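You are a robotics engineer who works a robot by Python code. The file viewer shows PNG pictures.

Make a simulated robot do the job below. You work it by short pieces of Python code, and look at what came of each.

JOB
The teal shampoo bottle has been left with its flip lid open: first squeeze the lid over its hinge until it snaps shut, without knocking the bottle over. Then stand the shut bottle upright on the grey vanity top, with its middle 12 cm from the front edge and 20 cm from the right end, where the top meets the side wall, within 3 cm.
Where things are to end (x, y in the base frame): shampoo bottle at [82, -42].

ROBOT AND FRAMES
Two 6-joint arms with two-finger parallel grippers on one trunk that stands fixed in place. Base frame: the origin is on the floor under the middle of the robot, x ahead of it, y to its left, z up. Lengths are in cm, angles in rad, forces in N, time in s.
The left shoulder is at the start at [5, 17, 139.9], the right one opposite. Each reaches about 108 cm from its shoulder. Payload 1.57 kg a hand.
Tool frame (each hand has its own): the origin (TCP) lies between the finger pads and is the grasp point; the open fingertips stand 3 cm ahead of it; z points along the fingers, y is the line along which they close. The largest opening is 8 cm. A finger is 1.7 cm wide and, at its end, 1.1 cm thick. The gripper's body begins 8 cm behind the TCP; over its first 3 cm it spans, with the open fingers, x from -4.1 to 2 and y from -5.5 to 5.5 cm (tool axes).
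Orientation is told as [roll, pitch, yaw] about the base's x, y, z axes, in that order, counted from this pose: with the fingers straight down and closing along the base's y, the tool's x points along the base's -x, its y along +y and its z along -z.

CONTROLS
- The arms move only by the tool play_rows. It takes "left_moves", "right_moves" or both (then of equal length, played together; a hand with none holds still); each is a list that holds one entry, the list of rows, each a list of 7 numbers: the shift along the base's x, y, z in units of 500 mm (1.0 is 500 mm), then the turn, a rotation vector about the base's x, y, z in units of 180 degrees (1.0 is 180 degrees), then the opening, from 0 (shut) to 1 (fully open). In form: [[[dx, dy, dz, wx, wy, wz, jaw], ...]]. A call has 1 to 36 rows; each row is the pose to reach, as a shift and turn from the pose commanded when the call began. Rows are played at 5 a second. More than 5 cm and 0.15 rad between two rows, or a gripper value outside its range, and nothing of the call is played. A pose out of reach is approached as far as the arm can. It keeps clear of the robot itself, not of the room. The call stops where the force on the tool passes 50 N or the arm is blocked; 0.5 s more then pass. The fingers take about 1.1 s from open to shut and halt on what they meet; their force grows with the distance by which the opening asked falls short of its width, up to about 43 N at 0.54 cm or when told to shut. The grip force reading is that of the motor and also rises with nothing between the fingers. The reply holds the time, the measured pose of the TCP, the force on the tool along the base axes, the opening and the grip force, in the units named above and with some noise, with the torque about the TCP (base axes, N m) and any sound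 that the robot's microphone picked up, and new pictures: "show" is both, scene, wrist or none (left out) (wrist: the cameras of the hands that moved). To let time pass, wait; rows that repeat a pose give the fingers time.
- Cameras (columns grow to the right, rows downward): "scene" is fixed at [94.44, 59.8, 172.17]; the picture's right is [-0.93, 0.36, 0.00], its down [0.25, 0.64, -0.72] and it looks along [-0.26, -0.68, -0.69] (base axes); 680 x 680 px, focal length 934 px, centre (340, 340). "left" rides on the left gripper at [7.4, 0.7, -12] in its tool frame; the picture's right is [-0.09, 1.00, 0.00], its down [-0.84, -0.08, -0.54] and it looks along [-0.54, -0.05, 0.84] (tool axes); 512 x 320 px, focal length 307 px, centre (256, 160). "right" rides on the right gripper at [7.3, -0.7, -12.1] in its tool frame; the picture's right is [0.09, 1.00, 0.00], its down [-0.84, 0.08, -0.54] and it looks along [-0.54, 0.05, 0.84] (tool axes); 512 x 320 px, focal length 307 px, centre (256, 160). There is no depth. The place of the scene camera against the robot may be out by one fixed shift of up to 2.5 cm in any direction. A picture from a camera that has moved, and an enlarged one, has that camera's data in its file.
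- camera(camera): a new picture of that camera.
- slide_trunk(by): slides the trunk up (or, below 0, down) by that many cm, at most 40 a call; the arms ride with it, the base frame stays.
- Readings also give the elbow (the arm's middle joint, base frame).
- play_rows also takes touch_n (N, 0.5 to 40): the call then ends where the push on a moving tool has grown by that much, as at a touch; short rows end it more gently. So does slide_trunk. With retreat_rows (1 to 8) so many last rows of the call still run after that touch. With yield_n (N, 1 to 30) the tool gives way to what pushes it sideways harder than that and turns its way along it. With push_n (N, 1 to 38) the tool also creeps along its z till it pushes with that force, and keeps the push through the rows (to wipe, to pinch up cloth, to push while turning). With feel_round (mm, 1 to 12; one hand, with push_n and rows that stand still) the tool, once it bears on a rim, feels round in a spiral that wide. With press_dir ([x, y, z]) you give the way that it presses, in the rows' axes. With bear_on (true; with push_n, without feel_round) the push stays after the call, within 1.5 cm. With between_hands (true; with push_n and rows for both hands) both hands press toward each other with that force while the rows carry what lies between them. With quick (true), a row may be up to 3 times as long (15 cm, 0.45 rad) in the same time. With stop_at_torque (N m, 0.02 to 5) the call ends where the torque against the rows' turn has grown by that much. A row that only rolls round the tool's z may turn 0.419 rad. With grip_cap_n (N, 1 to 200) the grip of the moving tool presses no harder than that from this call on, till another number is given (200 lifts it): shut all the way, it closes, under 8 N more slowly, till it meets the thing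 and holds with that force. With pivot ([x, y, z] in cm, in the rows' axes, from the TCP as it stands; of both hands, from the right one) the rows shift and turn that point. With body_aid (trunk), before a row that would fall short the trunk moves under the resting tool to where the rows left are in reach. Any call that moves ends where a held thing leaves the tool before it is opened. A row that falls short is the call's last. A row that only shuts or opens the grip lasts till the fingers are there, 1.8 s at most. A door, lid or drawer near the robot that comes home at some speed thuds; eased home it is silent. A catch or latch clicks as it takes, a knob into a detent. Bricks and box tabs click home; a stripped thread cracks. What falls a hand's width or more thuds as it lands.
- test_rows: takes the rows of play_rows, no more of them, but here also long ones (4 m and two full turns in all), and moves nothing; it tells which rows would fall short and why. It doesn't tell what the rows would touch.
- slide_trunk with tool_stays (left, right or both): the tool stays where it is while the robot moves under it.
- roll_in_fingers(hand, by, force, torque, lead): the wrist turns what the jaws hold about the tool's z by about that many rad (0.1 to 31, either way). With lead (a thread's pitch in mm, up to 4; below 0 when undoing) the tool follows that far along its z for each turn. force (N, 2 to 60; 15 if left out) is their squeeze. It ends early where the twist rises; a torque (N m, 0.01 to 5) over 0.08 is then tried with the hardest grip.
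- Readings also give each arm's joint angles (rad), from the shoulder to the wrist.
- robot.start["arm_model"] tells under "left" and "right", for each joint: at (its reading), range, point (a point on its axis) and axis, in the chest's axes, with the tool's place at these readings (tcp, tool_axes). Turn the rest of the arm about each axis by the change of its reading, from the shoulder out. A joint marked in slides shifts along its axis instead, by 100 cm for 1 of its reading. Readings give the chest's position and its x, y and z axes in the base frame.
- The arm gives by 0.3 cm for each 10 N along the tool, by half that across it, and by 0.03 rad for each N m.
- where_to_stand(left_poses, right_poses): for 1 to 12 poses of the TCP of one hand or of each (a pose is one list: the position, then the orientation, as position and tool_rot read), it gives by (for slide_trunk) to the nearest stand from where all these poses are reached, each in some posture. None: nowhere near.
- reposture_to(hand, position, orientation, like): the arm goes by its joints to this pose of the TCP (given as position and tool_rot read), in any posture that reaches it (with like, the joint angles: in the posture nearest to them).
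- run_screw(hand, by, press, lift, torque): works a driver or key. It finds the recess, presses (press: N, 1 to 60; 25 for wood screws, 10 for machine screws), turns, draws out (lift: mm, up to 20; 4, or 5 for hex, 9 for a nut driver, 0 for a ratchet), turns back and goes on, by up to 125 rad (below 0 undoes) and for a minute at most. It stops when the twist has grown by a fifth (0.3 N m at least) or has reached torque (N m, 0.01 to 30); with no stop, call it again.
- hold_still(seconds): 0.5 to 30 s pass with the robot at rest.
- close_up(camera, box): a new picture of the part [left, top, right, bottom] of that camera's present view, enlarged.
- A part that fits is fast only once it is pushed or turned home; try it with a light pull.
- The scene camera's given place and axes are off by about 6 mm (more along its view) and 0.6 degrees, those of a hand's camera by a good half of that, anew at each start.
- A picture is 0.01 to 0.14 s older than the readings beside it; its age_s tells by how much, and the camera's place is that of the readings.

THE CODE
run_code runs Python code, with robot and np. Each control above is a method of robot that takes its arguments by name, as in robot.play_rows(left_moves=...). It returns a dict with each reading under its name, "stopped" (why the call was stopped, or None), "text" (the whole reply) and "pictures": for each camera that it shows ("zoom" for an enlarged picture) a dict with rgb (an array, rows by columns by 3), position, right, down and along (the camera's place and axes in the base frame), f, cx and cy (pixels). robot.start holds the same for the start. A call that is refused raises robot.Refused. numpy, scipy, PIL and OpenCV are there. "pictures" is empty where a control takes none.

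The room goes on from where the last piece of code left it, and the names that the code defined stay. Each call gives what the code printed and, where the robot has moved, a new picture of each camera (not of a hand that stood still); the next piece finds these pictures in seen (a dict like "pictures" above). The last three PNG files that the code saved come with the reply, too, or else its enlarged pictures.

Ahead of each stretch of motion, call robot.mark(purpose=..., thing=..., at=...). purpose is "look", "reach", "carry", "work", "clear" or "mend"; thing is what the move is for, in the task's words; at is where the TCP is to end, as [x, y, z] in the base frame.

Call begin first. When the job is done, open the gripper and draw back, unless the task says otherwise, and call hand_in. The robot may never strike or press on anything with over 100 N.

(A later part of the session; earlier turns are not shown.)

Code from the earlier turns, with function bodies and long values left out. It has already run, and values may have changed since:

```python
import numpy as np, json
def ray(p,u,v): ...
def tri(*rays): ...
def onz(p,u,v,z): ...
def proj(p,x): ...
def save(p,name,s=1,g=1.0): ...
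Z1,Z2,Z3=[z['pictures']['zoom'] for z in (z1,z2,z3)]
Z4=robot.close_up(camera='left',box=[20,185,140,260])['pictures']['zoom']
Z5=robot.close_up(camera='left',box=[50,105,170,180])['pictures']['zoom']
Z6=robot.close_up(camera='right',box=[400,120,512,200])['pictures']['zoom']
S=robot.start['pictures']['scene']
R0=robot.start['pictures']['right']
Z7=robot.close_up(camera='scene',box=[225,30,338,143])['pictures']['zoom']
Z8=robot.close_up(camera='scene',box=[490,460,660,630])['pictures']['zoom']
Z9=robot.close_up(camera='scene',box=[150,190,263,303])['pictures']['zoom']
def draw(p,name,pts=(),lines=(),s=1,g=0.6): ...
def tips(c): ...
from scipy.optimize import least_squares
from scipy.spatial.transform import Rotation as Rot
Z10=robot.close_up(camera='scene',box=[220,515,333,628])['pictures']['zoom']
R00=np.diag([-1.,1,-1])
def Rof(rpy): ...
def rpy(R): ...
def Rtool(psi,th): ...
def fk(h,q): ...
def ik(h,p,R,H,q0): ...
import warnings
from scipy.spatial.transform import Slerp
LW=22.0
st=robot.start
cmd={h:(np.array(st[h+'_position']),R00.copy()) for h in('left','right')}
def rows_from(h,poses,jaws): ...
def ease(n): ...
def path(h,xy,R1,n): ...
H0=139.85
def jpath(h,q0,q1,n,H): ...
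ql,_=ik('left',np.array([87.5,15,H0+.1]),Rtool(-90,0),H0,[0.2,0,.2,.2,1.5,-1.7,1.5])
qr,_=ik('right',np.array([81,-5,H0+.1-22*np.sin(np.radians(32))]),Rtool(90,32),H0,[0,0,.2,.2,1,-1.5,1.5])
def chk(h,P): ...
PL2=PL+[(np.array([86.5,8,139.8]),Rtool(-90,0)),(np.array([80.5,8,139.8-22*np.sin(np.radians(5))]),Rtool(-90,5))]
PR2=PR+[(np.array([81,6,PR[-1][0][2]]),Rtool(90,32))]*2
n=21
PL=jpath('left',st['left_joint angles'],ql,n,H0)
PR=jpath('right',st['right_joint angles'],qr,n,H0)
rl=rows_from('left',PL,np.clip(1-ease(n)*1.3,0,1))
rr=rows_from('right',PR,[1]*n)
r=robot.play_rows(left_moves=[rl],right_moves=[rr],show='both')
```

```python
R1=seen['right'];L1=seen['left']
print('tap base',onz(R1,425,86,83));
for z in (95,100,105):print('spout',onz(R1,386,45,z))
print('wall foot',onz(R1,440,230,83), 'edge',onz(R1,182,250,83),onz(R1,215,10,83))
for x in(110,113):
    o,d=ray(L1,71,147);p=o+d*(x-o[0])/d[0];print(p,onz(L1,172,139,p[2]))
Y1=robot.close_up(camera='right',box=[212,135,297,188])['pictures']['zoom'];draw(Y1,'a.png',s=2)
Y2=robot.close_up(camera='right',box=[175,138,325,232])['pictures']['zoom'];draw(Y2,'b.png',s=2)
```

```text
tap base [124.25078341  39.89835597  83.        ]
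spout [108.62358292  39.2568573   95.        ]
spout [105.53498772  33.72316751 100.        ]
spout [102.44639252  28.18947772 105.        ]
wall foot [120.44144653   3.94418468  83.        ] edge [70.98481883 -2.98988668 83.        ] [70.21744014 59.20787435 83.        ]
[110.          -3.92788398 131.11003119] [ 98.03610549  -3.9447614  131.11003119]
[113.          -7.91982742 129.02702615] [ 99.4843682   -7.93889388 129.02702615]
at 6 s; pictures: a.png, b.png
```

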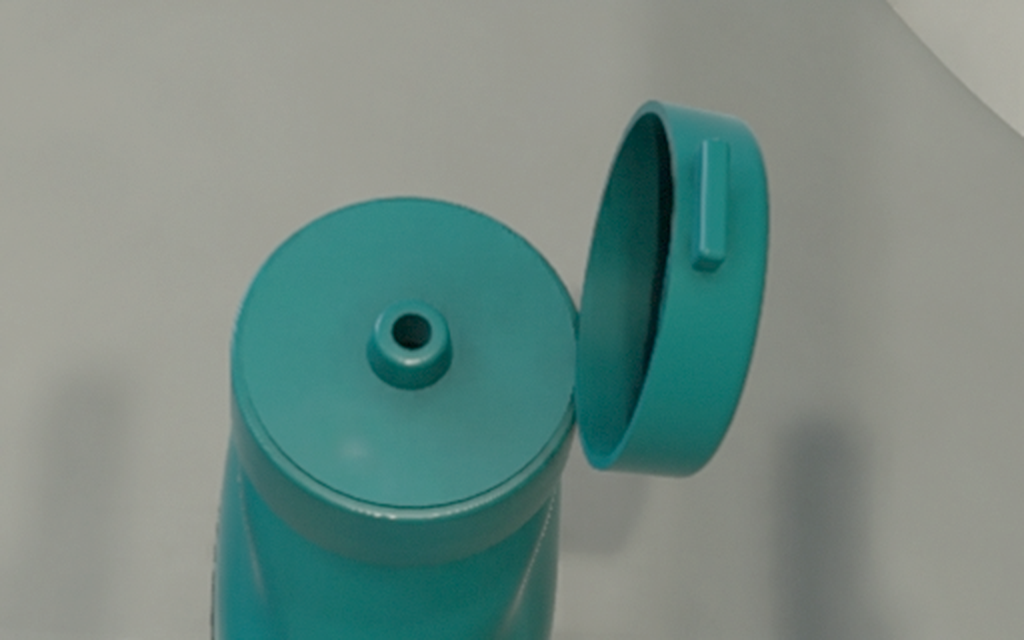

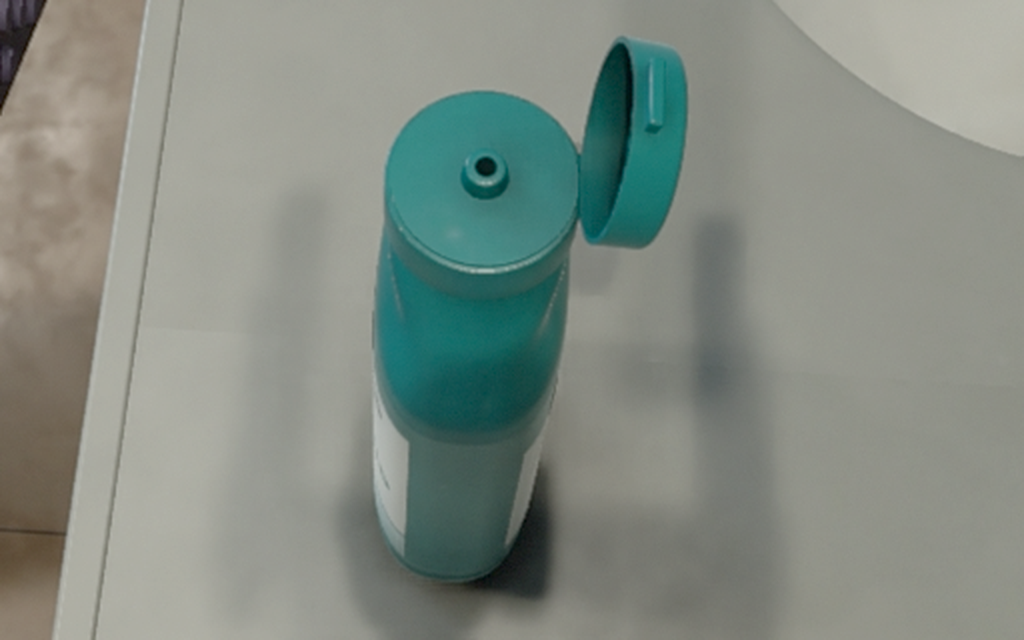

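```python
print('spout',tri(ray(Z2,394,263),ray(Z4,337/2,204/2),ray(Y1,412/2,331/2)),tri(ray(Z4,337/2,204/2),ray(Y1,412/2,331/2)))
print('tab',onz(Y1,715/2,141/2,106.6),onz(Y1,710/2,258/2,106.6))
print('deck',onz(Y1,231/2,360/2,102.1),onz(Y1,582/2,360/2,102.1))
print('lid rim',onz(Y1,655/2,101/2,104.2),onz(Y1,602/2,470/2,104.2),onz(Y1,768/2,230/2,105.9))
print('body',onz(Y2,373/2,330/2,95.5),onz(Y2,565/2,330/2,95.5),onz(Y2,465/2,445/2,96))
print('label -y',tri(ray(Y2,404/2,557/2),ray(Z6,765/2,192/2)))
```

```text
spout (array([ 81.01315424,   6.01692263, 103.06508076]), [np.float64(0.2830488900428891), np.float64(0.30358196691937717), np.float64(0.04471844633842897)]) (array([ 80.96250848,   5.87847336, 103.3150292 ]), [np.float64(0.09436579207130678), np.float64(0.09436579207127846)])
tab [ 84.01106894   6.87646946 106.6       ] [ 83.99938917   5.50916555 106.6       ]
deck [ 79.02759292   5.95509902 102.1       ] [ 83.03614894   6.29623126 102.1       ]
lid rim [ 83.57213093   8.60357186 104.2       ] [ 83.16551441   4.06325121 104.2       ] [ 84.67967452   6.23794905 105.9       ]
body [78.86149322  5.20372229 95.5       ] [83.25742267  5.55035301 95.5       ] [81.13923469  2.48648006 96.        ]
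label -y (array([79.88332512,  2.96448056, 83.73976434]), [np.float64(0.0045621398714065595), np.float64(0.004562139871395943)])
at 6 s; pictures: none, as the robot has not moved
```

```python
robot.mark(purpose='reach',thing='shampoo bottle',at=[81,-5,94.2])
r=robot.slide_trunk(by=-33.9);print(r['text'])
for h in cmd: cmd[h]=(cmd[h][0]+[0,0,-33.9],cmd[h][1])
```

```text
time: 10.1
left_position: [87.47, 14.84, 105.99]
left_tool_rot: [2.018, 1.567, -2.693]
left_contact_force: [0.2, 0.1, 0.2]
left_ft_torque: [0.03, 0.04, 0.05]
left_grip_width: 0.0
left_gripper_force: 31.1
left_joint angles: [0.237, 0.0, 0.209, 0.237, 1.573, -1.806, 1.574]
left_elbow: [77.42, 34.62, 105.81]
right_position: [80.83, -4.83, 94.14]
right_tool_rot: [-0.002, 1.01, -1.57]
right_contact_force: [-0.8, -0.6, -0.5]
right_ft_torque: [-0.01, 0.0, 0.03]
right_grip_width: 8.0
right_gripper_force: 0.0
right_joint angles: [0.087, 0.0, 0.168, 0.195, 1.011, -1.648, 1.522]
right_elbow: [70.96, -22.79, 105.81]
trunk travel left (down, up): [-56.5, 40.5]
chest position: [0.03, 0.03, 105.95]
chest axes: [[1.0, 0.0, -0.0011], [0.0, 1.0, -0.0002], [0.0011, 0.0002, 1.0]]
at 10 s; pictures: scene, right, left
```

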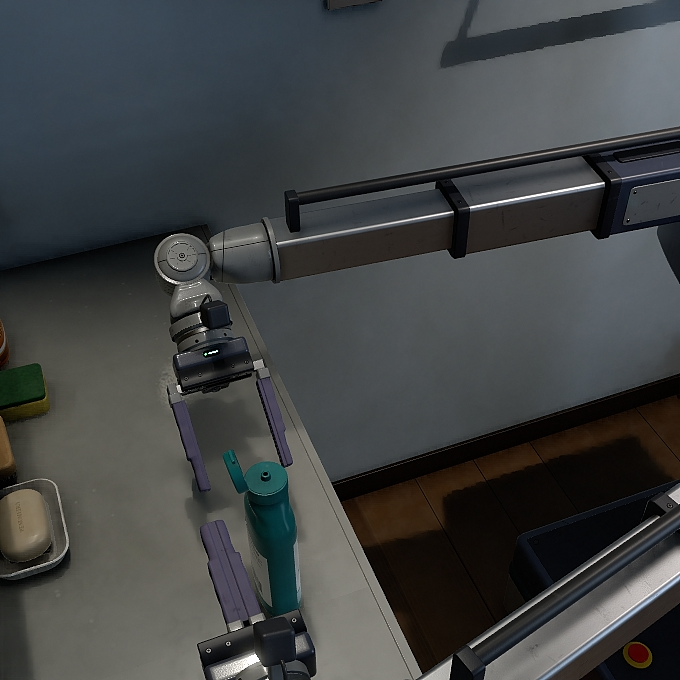

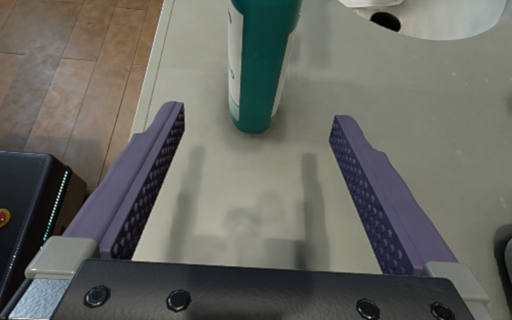

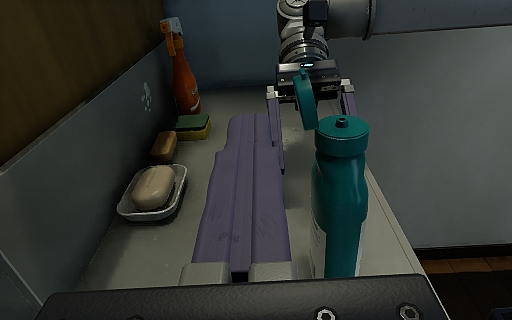

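```python
R2=seen['right'];L2=seen['left']
Y3=robot.close_up(camera='right',box=[140,0,372,145])['pictures']['zoom']
Y4=robot.close_up(camera='left',box=[215,60,385,166])['pictures']['zoom']
def tp(r,h,w):
    p=np.array(r[h+'_position']);R=Rof(r[h+'_tool_rot'])
    return [p+R@[dx,dy,3] for dx in(-.85,.85) for dy in(-w/2-1.1,-w/2,w/2,w/2+1.1)]
def circ(c,rad,z,b=None):
    t=np.linspace(0,2*np.pi,60);return np.c_[c[0]+rad*np.cos(t),c[1]+(b or rad)*np.sin(t),z+0*t]
draw(Y3,'a.png',tp(r,'right',8),[circ([81.03,6.1],2.2,z,3.75) for z in(83,88,92)],s=2)
draw(Y4,'b.png',tp(r,'left',0)+[np.array([81.01,6.02,103.07])],[circ([81.03,6.1],2.02,102.2)],s=2)
```

```text
at 10 s; pictures: a.png, b.png
```

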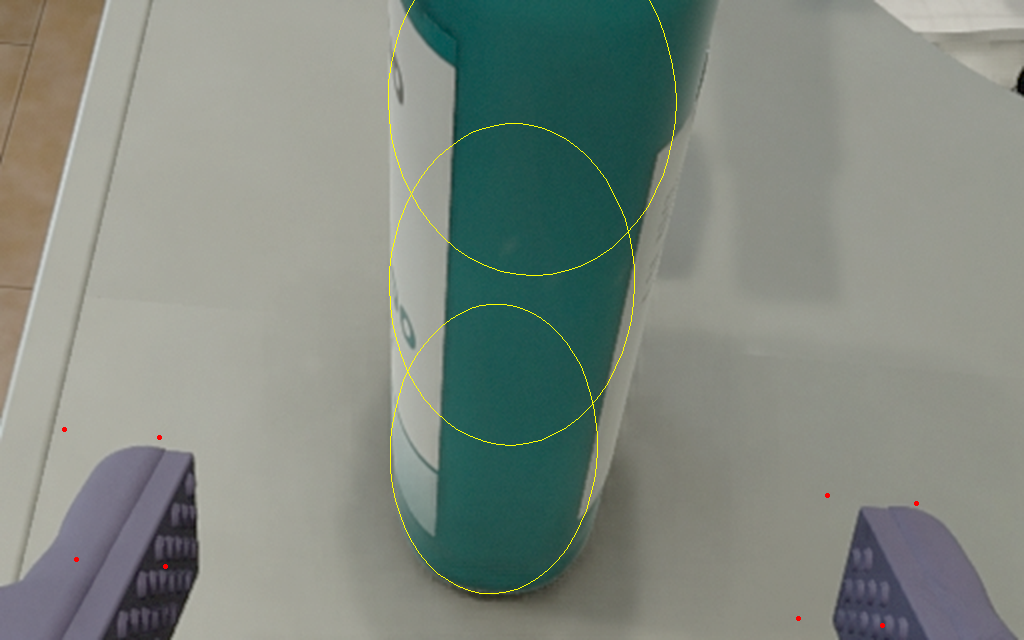

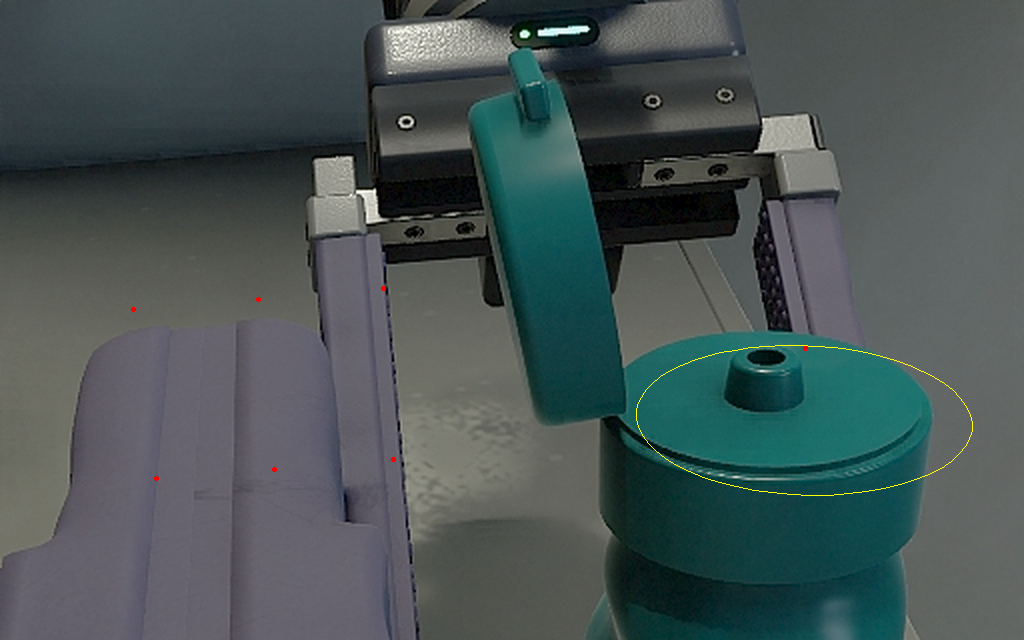

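```python
obs={'spout':[('s',Z2,394,263),('l',Z4,168.5,102),('r',Y1,206,165.5),('l',Y4,383,179)],
'tab+':[('s',Z2,200,188),('l',Z4,163,288),('r',Y1,357.5,71),('l',Y4,268,42)],
'tab-':[('s',Z2,175,127),('l',Z4,112,290),('r',Y1,355,129),('l',Y4,261,26)],
'lb-':[('r',Y2,202,278.5),('r',Z6,382.5,96),('r',Y3,218,268)],
'll-':[('r',Z6,414,121.5),('r',Y3,219,236)],
'lt-':[('r',Y2,204.5,220),('r',Y3,228,34)],
'lt+':[('s',Z10,663/1.5,275/1.5),('l',Z5,261,248.5)],
'lb+':[('s',Z10,703/1.5,801/1.5),('l',Z5,371,97.5)],
'll+':[('s',Z10,696/1.5,701/1.5),('l',Z5,351,122.5)],
'ml':[('l',Z5,231,96),('r',Z6,464.5,91.5)],
'r':[('l',Z5,181,132),('r',Z6,486,123)],
'corner':[('s',Z9,343,207),('r',R0,89,51)]}
def tool(r,h,v): return np.array(r[h+'_position'])+Rof(r[h+'_tool_rot'])@v
known=[('r',Y3,96,227,tool(r,'right',[.8,-4,3])),('r',Y3,431,254,tool(r,'right',[.8,4,3])),('l',Y4,101,162,tool(r,'left',[.8,0,3])),
('r',R0,183.5,102.8,tool(st,'right',[.8,-4,3])),('r',R0,335.3,115.1,tool(st,'right',[.8,4,3])),
('l',Z5,511,67,tool(st,'left',[.8,-4.2,3])),
('s',Z7,232,402,tool(st,'right',[-.8,-4,3])),('s',Z7,307,388,tool(st,'right',[.8,-4,3])),('s',Z8,99,233,tool(st,'left',[-.8,-4,3])),('s',Z8,177,207,tool(st,'left',[.8,-4,3]))]
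def fix(p,e):
    A=np.stack([p['right'],p['down'],p['along']],1);B=A@Rot.from_rotvec(e[3:]).as_matrix()
    q=dict(p);q['position']=p['position']+A@e[:3];q['right'],q['down'],q['along']=B.T;return q
names=list(obs);X0=np.concatenate([tri(*[ray(p,u,v) for _,p,u,v in obs[k]])[0] for k in names])
def res(x):
    E=dict(zip('slr',x[:18].reshape(3,6)));X=x[18:].reshape(-1,3);o=[]
    for c,p,u,v,P in [(*a,X[i]) for i,k in enumerate(names) for a in obs[k]]+known:
        q=fix(p,E[c]);w=(P-q['position'])@q['along'];o+=list((proj(q,P)-[u,v])*w/p['f']/(0.06+0.001*w))
    o+=list(E['s']/[1,1,1,.008,.008,.008])+list(E['l']/[.3,.3,.3,.005,.005,.005])+list(E['r']/[.3,.3,.3,.005,.005,.005])
    return np.array(o)
s=least_squares(res,np.r_[np.zeros(18),X0]);E=dict(zip('slr',s.x[:18].reshape(3,6)))
print(s.cost,np.round(s.x[:18].reshape(3,6),3));print(dict(zip(names,np.round(s.x[18:].reshape(-1,3),2).tolist())))
print(np.round(s.fun,1))
draw(fix(Y3,E['r']),'a.png',tp(r,'right',8),[circ([80.9,6.1],2.25,z,3.75) for z in(82.6,88,92)],s=2)
draw(fix(Y4,E['l']),'b.png',tp(r,'left',0),[circ([80.9,6.1],2.02,102.2)],s=2)
```

```text
18.794285328796956 [[ 0.447  0.063  0.092  0.004 -0.004  0.004]
 [ 0.494 -0.155 -0.238 -0.    -0.001  0.003]
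 [-0.354 -0.179 -0.057 -0.006  0.006  0.007]]
{'spout': [80.92, 5.96, 103.06], 'tab+': [83.87, 6.62, 106.99], 'tab-': [83.85, 5.27, 106.96], 'lb-': [79.82, 2.58, 84.66], 'll-': [79.8, 2.54, 86.82], 'lt-': [79.75, 2.69, 95.12], 'lt+': [79.7, 9.59, 95.64], 'lb+': [79.68, 9.67, 85.22], 'll+': [79.67, 9.6, 87.26], 'ml': [78.77, 4.78, 85.88], 'r': [78.86, 3.96, 88.38], 'corner': [70.3, -61.25, 83.13]}
[-0.1 -0.1  0.1  0.5 -0.2  0.2  0.3  0.3  0.2 -0.3 -0.3  0.2  0.  -0.3
 -0.1  0.5  0.3 -0.7  0.1  0.2  0.  -0.  -0.   0.3  0.2  0.1  0.3 -0.1
  0.   0.2  0.4  0.   0.1  0.3 -0.1 -0.   0.1  0.   0.   0.1 -0.1  0.
  0.   0.1 -0.   0.   0.   0.  -0.   0.  -0.  -0.4 -0.   0.4 -0.  -0.5
 -0.   0.5 -0.3 -0.2  0.1 -0.2 -1.9 -0.3 -2.8 -0.5  0.3  0.2  2.2 -0.1
  1.7 -0.1  0.2 -1.5 -0.   0.2 -0.1  0.1  0.1  0.4 -0.2  0.4  0.4  0.1
  0.1  0.5 -0.5  0.5  1.6 -0.5 -0.8 -0.  -0.2  0.7 -1.2 -0.6 -0.2 -1.1
  1.2  1.5]
at 10 s; pictures: a.png, b.png
```

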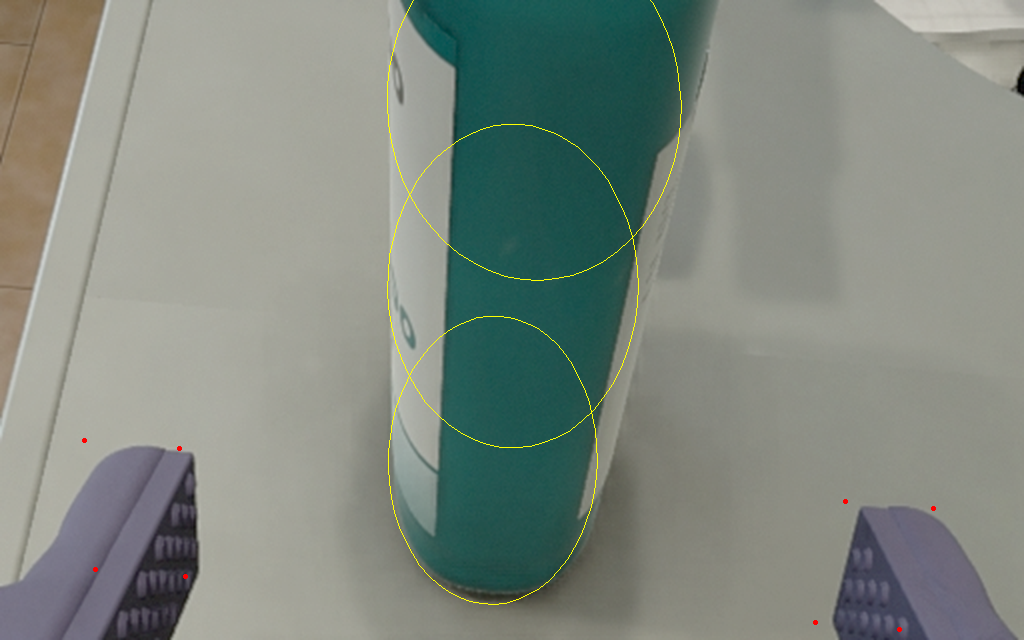

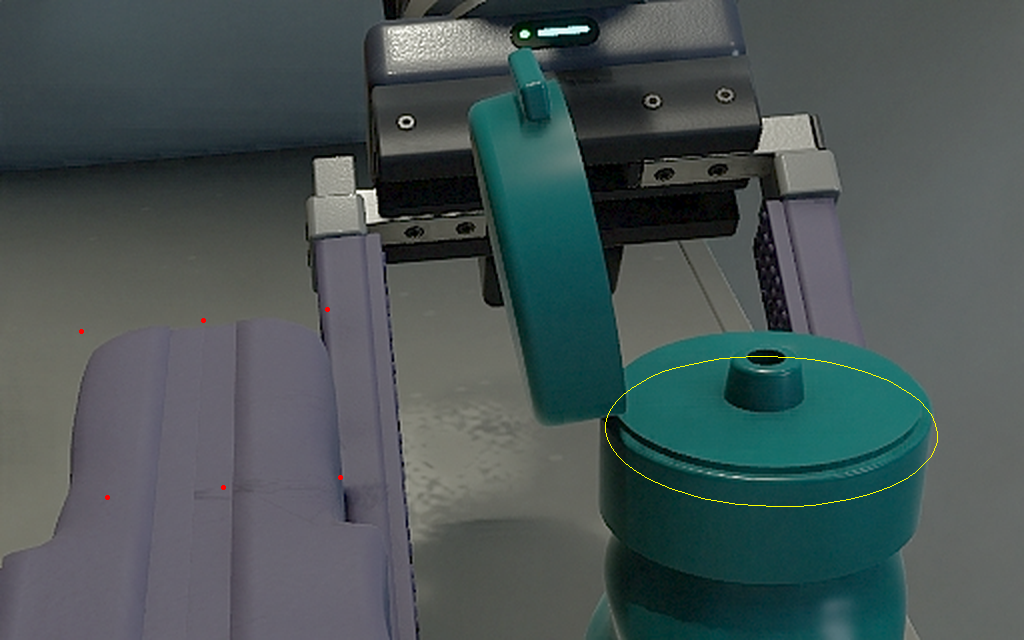

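```python
def line(h,p1,n,R1=None):
    p0,R0_=cmd[h];R1=R0_ if R1 is None else R1
    sl=Slerp([0,1],Rot.from_matrix([R0_,R1]))
    return [(p0+(np.array(p1)-p0)*s,sl(min(s,1)).as_matrix()) for s in ease(n)]
def play(L=None,R=None,jl=0,jr=0,**k):
    a={}
    if L: a['left_moves']=[rows_from('left',L,np.broadcast_to(jl,len(L)))]
    if R: a['right_moves']=[rows_from('right',R,np.broadcast_to(jr,len(R)))]
    r=robot.play_rows(**a,**k)
    for h,P in(('left',L),('right',R)):
        if P: cmd[h]=P[-1] if not r['stopped'] else (np.array(r[h+'_position']),Rof(r[h+'_tool_rot']))
    return r
print(cmd['left'][0],cmd['right'][0])
n=9
robot.mark(purpose='reach',thing='shampoo bottle',at=[80.92,6.0,94.25])
r=play(L=line('left',[86.7,8.0,cmd['left'][0][2]],n),R=line('right',[80.94,5.95,cmd['right'][0][2]],n),jr=1-0.2*ease(n))
print(r['text'])
if not r['stopped']:
    r=play(R=[cmd['right']],jr=0,grip_cap_n=16);print(r['text'])
```

```text
[ 87.45430202  14.97791684 105.90216241] [80.91009241 -4.97084439 94.25708855]
time: 12.3
left_position: [86.63, 8.01, 105.88]
left_tool_rot: [1.991, 1.567, -2.719]
left_contact_force: [0.4, -0.1, 0.5]
left_ft_torque: [0.0, -0.02, 0.01]
left_grip_width: 0.0
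left_gripper_force: 31.7
left_joint angles: [0.157, 0.0, 0.199, 0.227, 1.573, -1.726, 1.573]
left_elbow: [76.85, 28.49, 105.9]
right_position: [81.17, 5.86, 94.22]
right_tool_rot: [0.004, 1.01, -1.564]
right_contact_force: [0.4, 0.5, -0.5]
right_ft_torque: [-0.01, -0.03, 0.01]
right_grip_width: 6.39
right_gripper_force: 0.1
right_joint angles: [-0.056, 0.0, 0.168, 0.194, 1.011, -1.525, 1.595]
right_elbow: [71.02, -13.33, 106.0]
left joints allow a turn about the tool's z of: [4.538, -1.396]
right joints allow a turn about the tool's z of: [1.396, -4.538]
trunk travel left (down, up): [-56.5, 40.5]
chest position: [0.03, 0.04, 105.95]
chest axes: [[1.0, 0.0, -0.001], [0.0, 1.0, -0.0002], [0.001, 0.0002, 1.0]]
time: 14.9
left_position: [86.65, 8.03, 105.88]
left_tool_rot: [1.987, 1.566, -2.726]
left_contact_force: [-0.6, 0.1, -1.1]
left_mean force: [-0.01, 0.07, 0.03]
left_ft_torque: [-0.01, 0.01, -0.02]
left_grip_width: 0.0
left_gripper_force: 31.7
left_joint angles: [0.157, 0.0, 0.199, 0.227, 1.573, -1.726, 1.573]
left_elbow: [76.85, 28.49, 105.9]
right_position: [81.16, 5.84, 94.25]
right_tool_rot: [-0.003, 1.014, -1.566]
right_contact_force: [-0.5, 0.5, -0.3]
right_mean force: [-0.21, 0.19, 0.29]
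right_ft_torque: [-0.01, 0.06, 0.03]
right_grip_width: 4.34
right_gripper_force: 12.9
right_joint angles: [-0.056, 0.0, 0.168, 0.194, 1.012, -1.527, 1.597]
right_elbow: [71.13, -13.48, 106.05]
right joints allow a turn about the tool's z of: [1.396, -4.538]
trunk travel left (down, up): [-56.5, 40.5]
chest position: [0.04, 0.03, 105.95]
chest axes: [[1.0, 0.0, -0.0011], [0.0, 1.0, -0.0002], [0.0011, 0.0002, 1.0]]
at 15 s; pictures: scene, right, left
```

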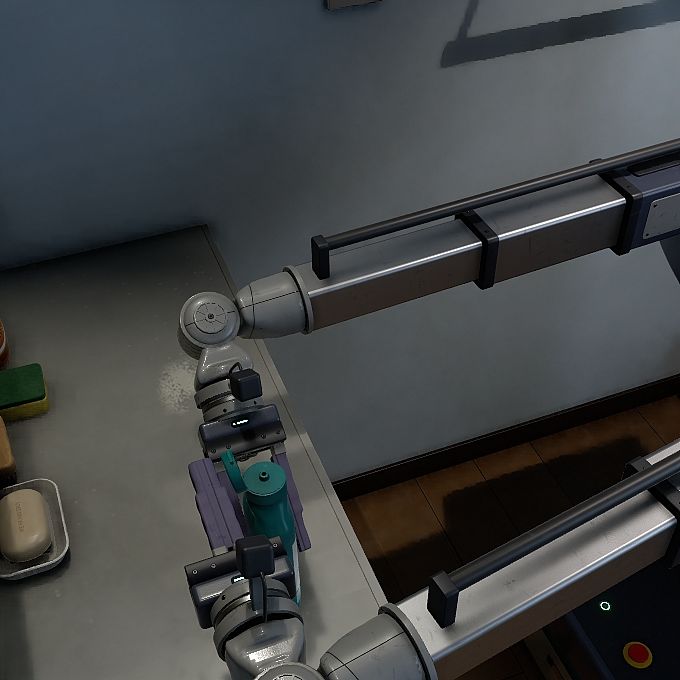

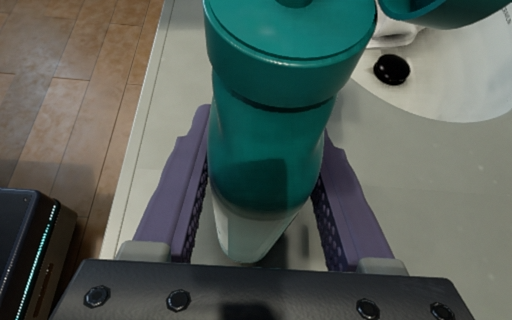

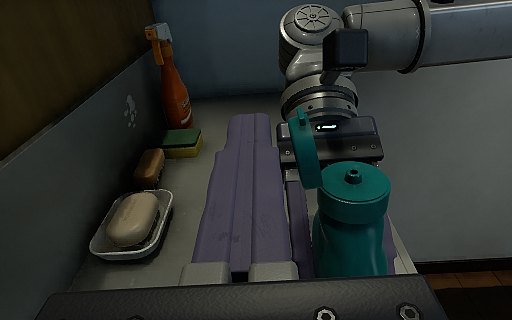

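```python
HW=105.9
def lp(x,z,y=8.0):
    th=np.arcsin((HW-z)/24);return (np.array([x,y,HW-22*np.sin(th)]),Rtool(-90,np.degrees(th)))
from scipy.interpolate import CubicSpline
W=np.array([(86.7,105.9),(85.5,106.1),(84.3,106.25),(83.2,106.15),(82.2,105.85),(81.35,105.4),(80.85,104.95)])
t=np.r_[0,np.cumsum(np.linalg.norm(np.diff(W,axis=0),axis=1))];cs=CubicSpline(t/t[-1],W)
P=[lp(*cs(s)) for s in np.arange(1,14)/13]
tt=robot.test_rows(left_moves=[rows_from('left',P+[lp(80.85,103.2)],[0]*14)])['text'];print(tt)
if 'every row' in tt:
    robot.mark(purpose='work',thing='flip lid of the shampoo bottle',at=P[-1][0].tolist())
    r=play(L=P,touch_n=8);print(r['text'])
    Y5=robot.close_up(camera='left',box=[160,90,352,210])['pictures']['zoom'];draw(Y5,'a.png',s=2)
    Y6=robot.close_up(camera='scene',box=[205,415,318,528])['pictures']['zoom'];draw(Y6,'b.png')
```

```text
every row is in reach
time: 18.1
left_position: [80.74, 7.97, 104.99]
left_tool_rot: [0.026, 1.533, 1.594]
left_contact_force: [0.1, -0.4, 0.1]
left_ft_torque: [0.0, 0.0, 0.01]
left_grip_width: 0.0
left_gripper_force: 30.8
left_joint angles: [0.169, 0.0, 0.171, 0.197, 1.532, -1.74, 1.564]
left_elbow: [71.08, 28.31, 105.89]
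right_position: [81.12, 5.86, 94.25]
right_tool_rot: [0.0, 1.013, -1.566]
right_contact_force: [-0.5, 0.2, 0.0]
right_ft_torque: [0.07, -0.03, 0.02]
right_grip_width: 4.34
right_gripper_force: 12.8
right_joint angles: [-0.056, 0.0, 0.168, 0.194, 1.012, -1.527, 1.597]
right_elbow: [70.98, -13.29, 105.8]
left joints allow a turn about the tool's z of: [4.538, -1.396]
trunk travel left (down, up): [-56.5, 40.5]
chest position: [0.03, 0.04, 105.95]
chest axes: [[1.0, 0.0, -0.0011], [0.0, 1.0, -0.0003], [0.0011, 0.0003, 1.0]]
at 18 s; pictures: scene, left, a.png, b.png
```

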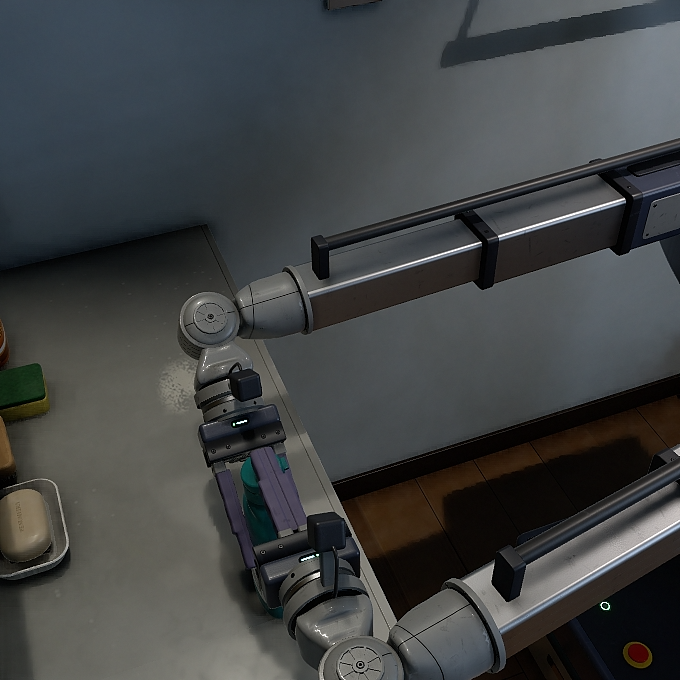

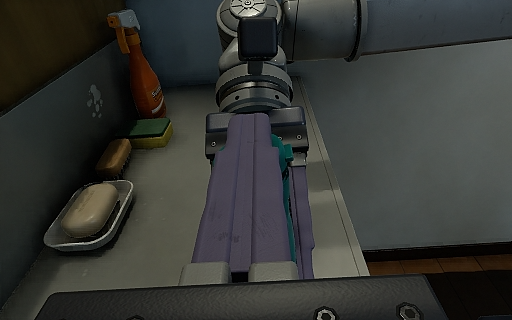

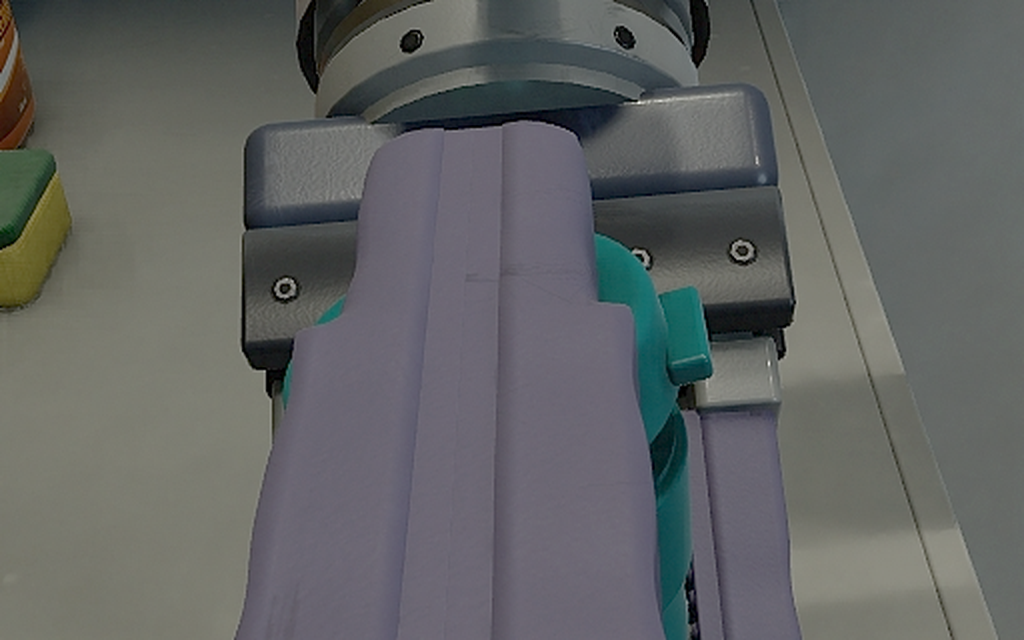

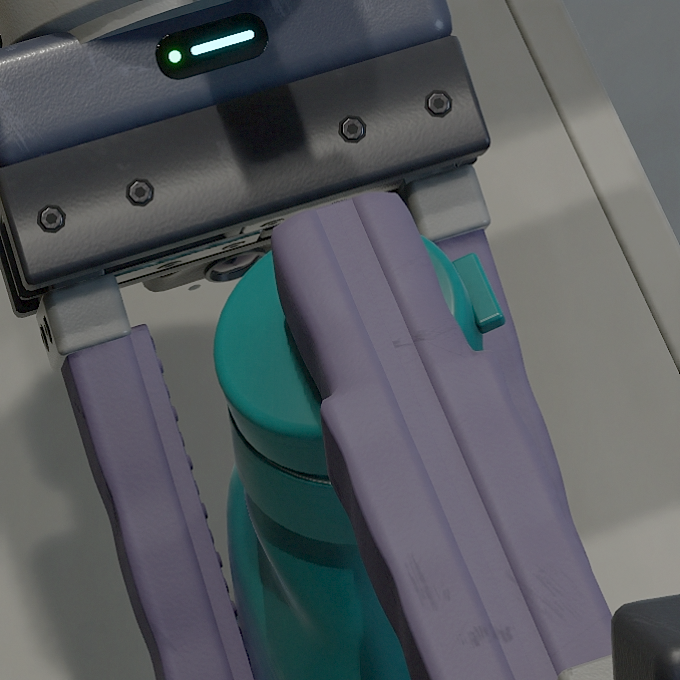

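```python
Rb=robot.camera(camera='right')['pictures']['right'];draw(Rb,'a.png',s=2)
P=[lp(80.85,z) for z in np.linspace(104.95,103.45,11)[1:]]
robot.mark(purpose='work',thing='flip lid of the shampoo bottle',at=[80.85,8,104.3])
r=play(L=P,touch_n=20);print(r['text'])
Ra=robot.camera(camera='right')['pictures']['right'];draw(Ra,'b.png',s=2)
Y6=robot.close_up(camera='scene',box=[205,415,318,528])['pictures']['zoom'];draw(Y6,'c.png')
```

```text
time: 20.7
left_position: [80.89, 8.0, 104.67]
left_tool_rot: [-0.011, 1.51, 1.558]
left_contact_force: [-0.2, -0.3, 1.9]
left_ft_torque: [-0.06, -0.02, 0.03]
left_grip_width: 0.0
left_gripper_force: 31.4
left_joint angles: [0.169, 0.0, 0.171, 0.197, 1.508, -1.74, 1.559]
left_elbow: [70.61, 28.37, 105.78]
right_position: [81.0, 6.0, 94.19]
right_tool_rot: [0.001, 1.015, -1.567]
right_contact_force: [0.0, 1.6, 0.2]
right_ft_torque: [0.08, -0.02, 0.01]
right_grip_width: 4.34
right_gripper_force: 12.6
right_joint angles: [-0.056, 0.0, 0.168, 0.194, 1.012, -1.527, 1.597]
right_elbow: [70.88, -13.3, 105.92]
left joints allow a turn about the tool's z of: [4.538, -1.396]
trunk travel left (down, up): [-56.5, 40.5]
chest position: [0.02, 0.04, 105.94]
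chest axes: [[1.0, 0.0001, -0.0009], [-0.0001, 1.0, -0.0003], [0.0009, 0.0003, 1.0]]
heard: click
stopped in row 10 (left hand): the force on the tool changed by as much as was asked; the commanded pose now lies on the row's line, as far along as the tool got
at 21 s; pictures: scene, left, a.png, b.png, c.png
```

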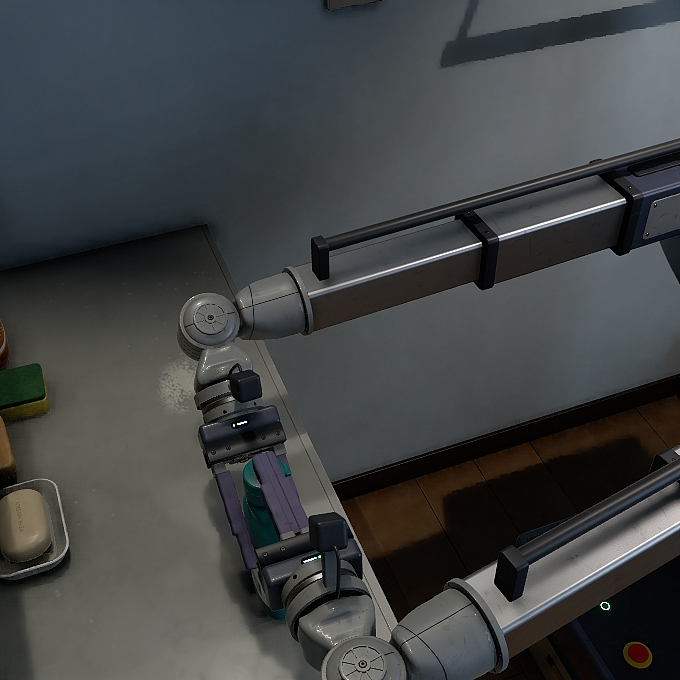

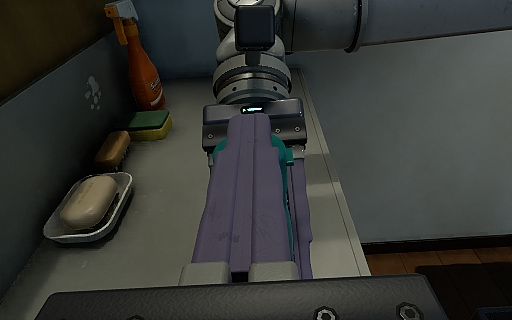

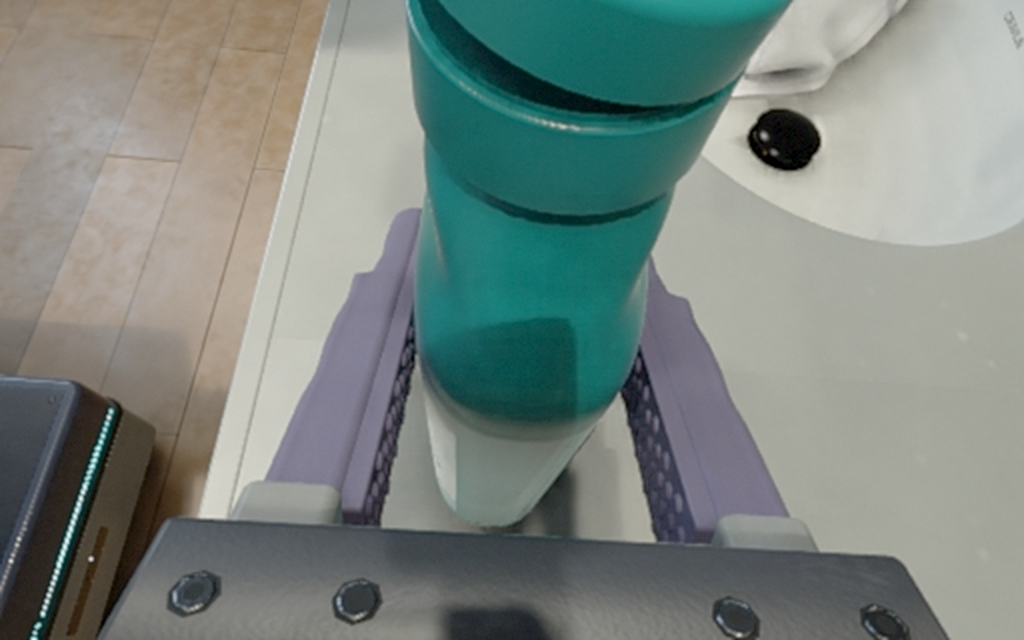

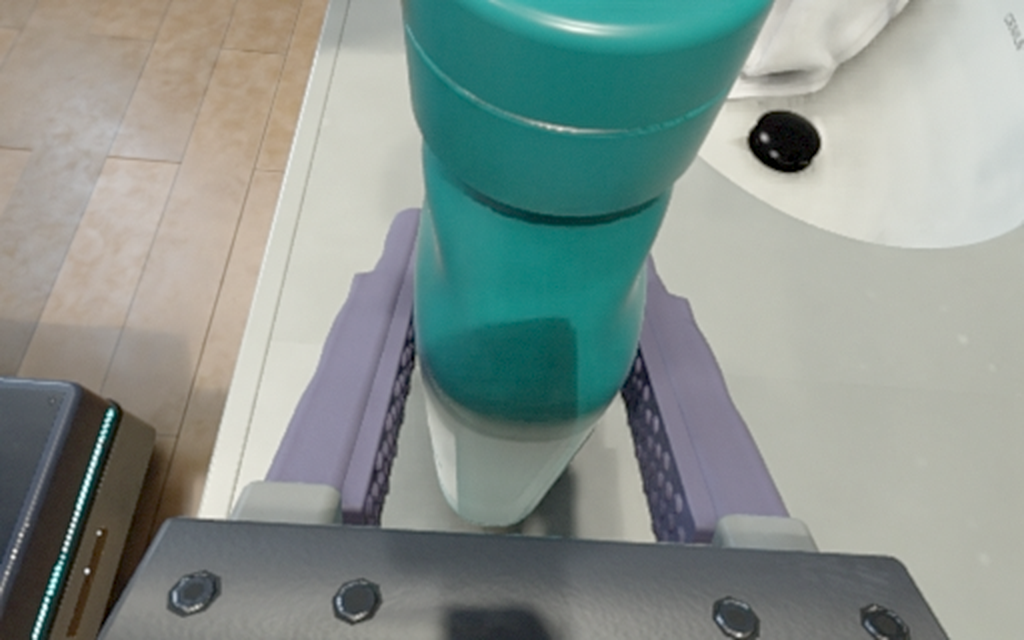

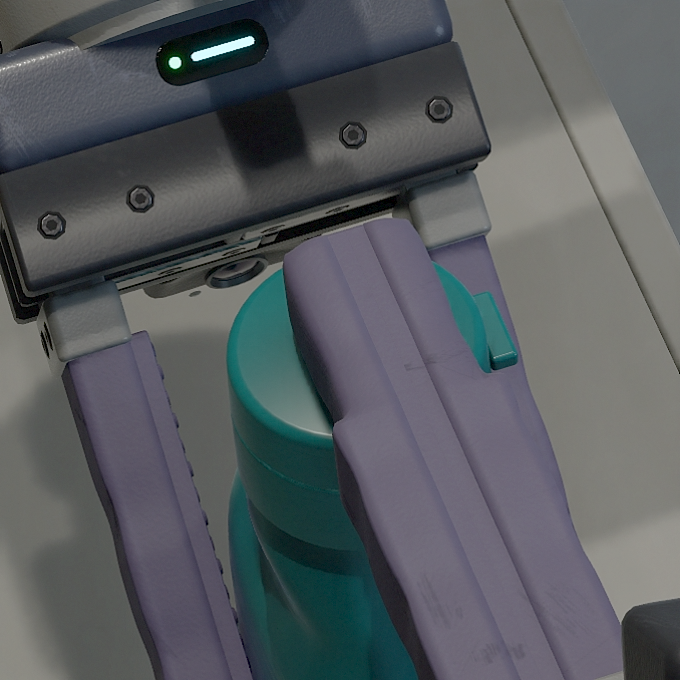

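```python
n=8;P=[]
for s in ease(n):
    up=1-(1-min(1,s*2.2))**2
    th=3.3-6*up
    P.append((np.array([80.85-1.5*s,8+10*s**1.4,HW-22*np.sin(np.radians(th))]),Rtool(-90+7*s**1.4,th)))
tt=robot.test_rows(left_moves=[rows_from('left',P,[0]*n)])['text'];print(tt)
if 'every row' in tt:
    robot.mark(purpose='clear',thing='flip lid of the shampoo bottle',at=P[-1][0].tolist())
    r=play(L=P);print(r['text'])
    Y6=robot.close_up(camera='scene',box=[205,415,318,528])['pictures']['zoom'];draw(Y6,'a.png')
    Y5=robot.close_up(camera='left',box=[200,60,360,160])['pictures']['zoom'];draw(Y5,'b.png',s=2)
Sf=fix(S,E['s']);Rf=fix(R0,E['r'])
print('wall line',onz(Sf,0,270,83),onz(Sf,200,225,83),onz(Rf,110,160,83),onz(Rf,90,58,83))
print('front edge',onz(Sf,425,679,83.1),onz(Sf,207,224,83.1),onz(Rf,300,68,83.1))
```

```text
every row is in reach
time: 22.8
left_position: [79.38, 17.9, 106.9]
left_tool_rot: [3.066, 1.531, -1.525]
left_contact_force: [-0.5, 0.3, -0.6]
left_ft_torque: [0.01, 0.02, 0.04]
left_grip_width: 0.0
left_gripper_force: 31.7
left_joint angles: [0.307, 0.0, 0.162, 0.188, 1.613, -1.754, 1.581]
left_elbow: [67.08, 36.53, 106.09]
right_position: [80.94, 5.8, 94.26]
right_tool_rot: [-0.001, 1.011, -1.566]
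right_contact_force: [-0.8, 1.5, 0.4]
right_ft_torque: [-0.01, -0.01, -0.01]
right_grip_width: 4.34
right_gripper_force: 12.9
right_joint angles: [-0.056, 0.0, 0.168, 0.194, 1.012, -1.527, 1.597]
right_elbow: [71.26, -13.42, 106.16]
left joints allow a turn about the tool's z of: [4.538, -1.396]
trunk travel left (down, up): [-56.5, 40.5]
chest position: [0.01, 0.05, 105.95]
chest axes: [[1.0, 0.0, -0.0008], [0.0, 1.0, -0.0004], [0.0008, 0.0004, 1.0]]
wall line [102.49048661 -61.70484928  83.        ] [ 71.30459929 -61.60083805  83.        ] [ 89.56147327 -61.48284455  83.        ] [ 71.37611283 -61.38605452  83.        ]
front edge [70.28278275 21.07377254 83.1       ] [ 70.21673474 -61.31033889  83.1       ] [ 70.10453938 -29.98615119  83.1       ]
at 23 s; pictures: scene, left, a.png, b.png
```

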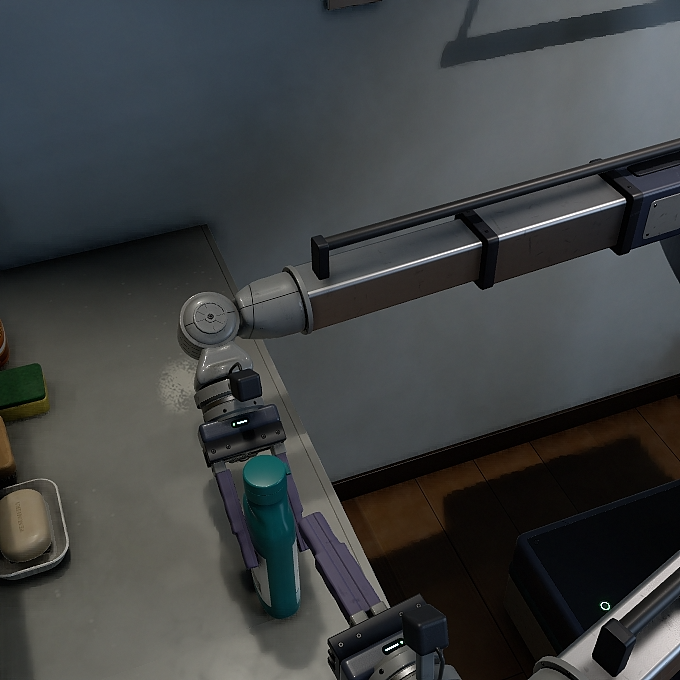

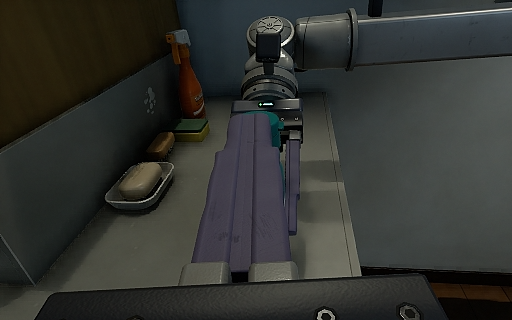

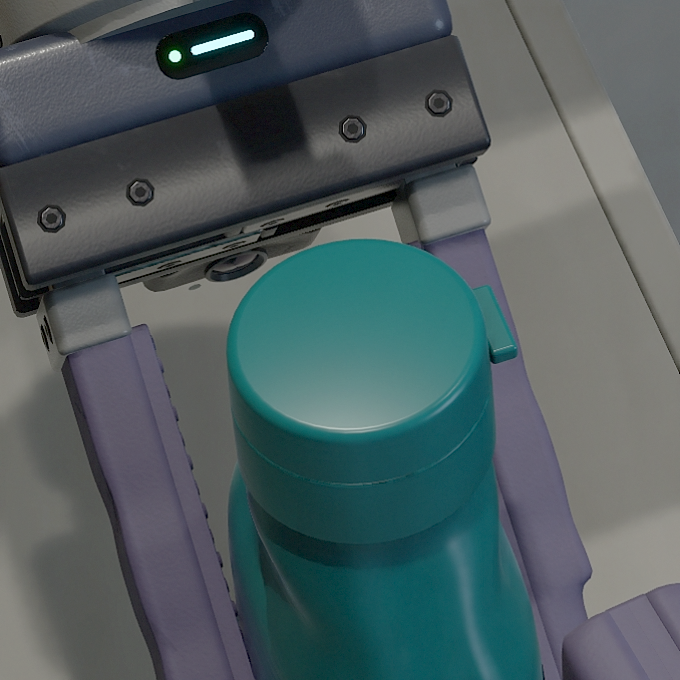

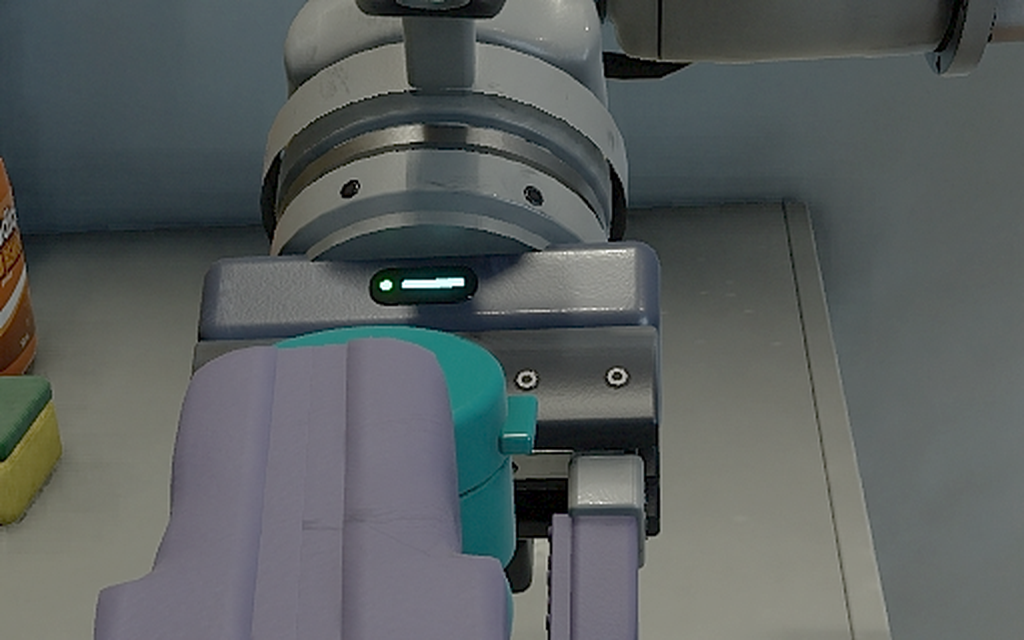

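```python
P=line('right',[82.1,-41.8,cmd['right'][0][2]],20,Rtool(15,32.04))
tt=robot.test_rows(right_moves=[rows_from('right',P,[0]*20)])['text'];print(tt);chk('right',P)
if 'every row' in tt:
    robot.mark(purpose='carry',thing='shampoo bottle',at=[82.1,-41.8,94.25])
    r=robot.slide_trunk(by=3);print(r['right_position'],r['right_contact_force'],r['right_grip_width'],r['stopped'])
    for h in cmd: cmd[h]=(cmd[h][0]+[0,0,3],cmd[h][1])
    if not r['stopped'] and r['right_grip_width']>4.2:
        P=line('right',[82.1,-41.8,cmd['right'][0][2]],20,Rtool(15,32.04))
        r=play(R=P,jr=0,grip_cap_n=20);print(r['text'])
```

```text
every row is in reach
right 3.0975011051220407 0.08492794202623477
[81.05, 5.96, 97.25] [-0.8, 0.0, -3.1] 4.34 None
time: 28.2
left_position: [79.42, 17.91, 109.81]
left_tool_rot: [3.067, 1.531, -1.52]
left_contact_force: [-0.3, 0.5, 0.1]
left_ft_torque: [-0.02, 0.01, 0.03]
left_grip_width: 0.0
left_gripper_force: 31.1
left_joint angles: [0.307, 0.0, 0.162, 0.188, 1.613, -1.754, 1.581]
left_elbow: [67.08, 36.47, 109.11]
right_position: [82.11, -41.83, 97.36]
right_tool_rot: [-0.003, 1.012, -2.882]
right_contact_force: [-0.2, -0.5, -3.1]
right_ft_torque: [-0.02, 0.0, 0.0]
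right_grip_width: 4.33
right_gripper_force: 20.6
right_joint angles: [0.466, 0.0, 0.119, 0.141, 0.819, -0.887, 2.107]
right_elbow: [55.28, -41.95, 109.02]
right joints allow a turn about the tool's z of: [0.873, -5.061]
trunk travel left (down, up): [-59.5, 37.5]
chest position: [0.09, 0.01, 108.99]
chest axes: [[1.0, 0.0, -0.001], [0.0, 1.0, 0.0002], [0.001, -0.0002, 1.0]]
at 28 s; pictures: scene, right, left
```

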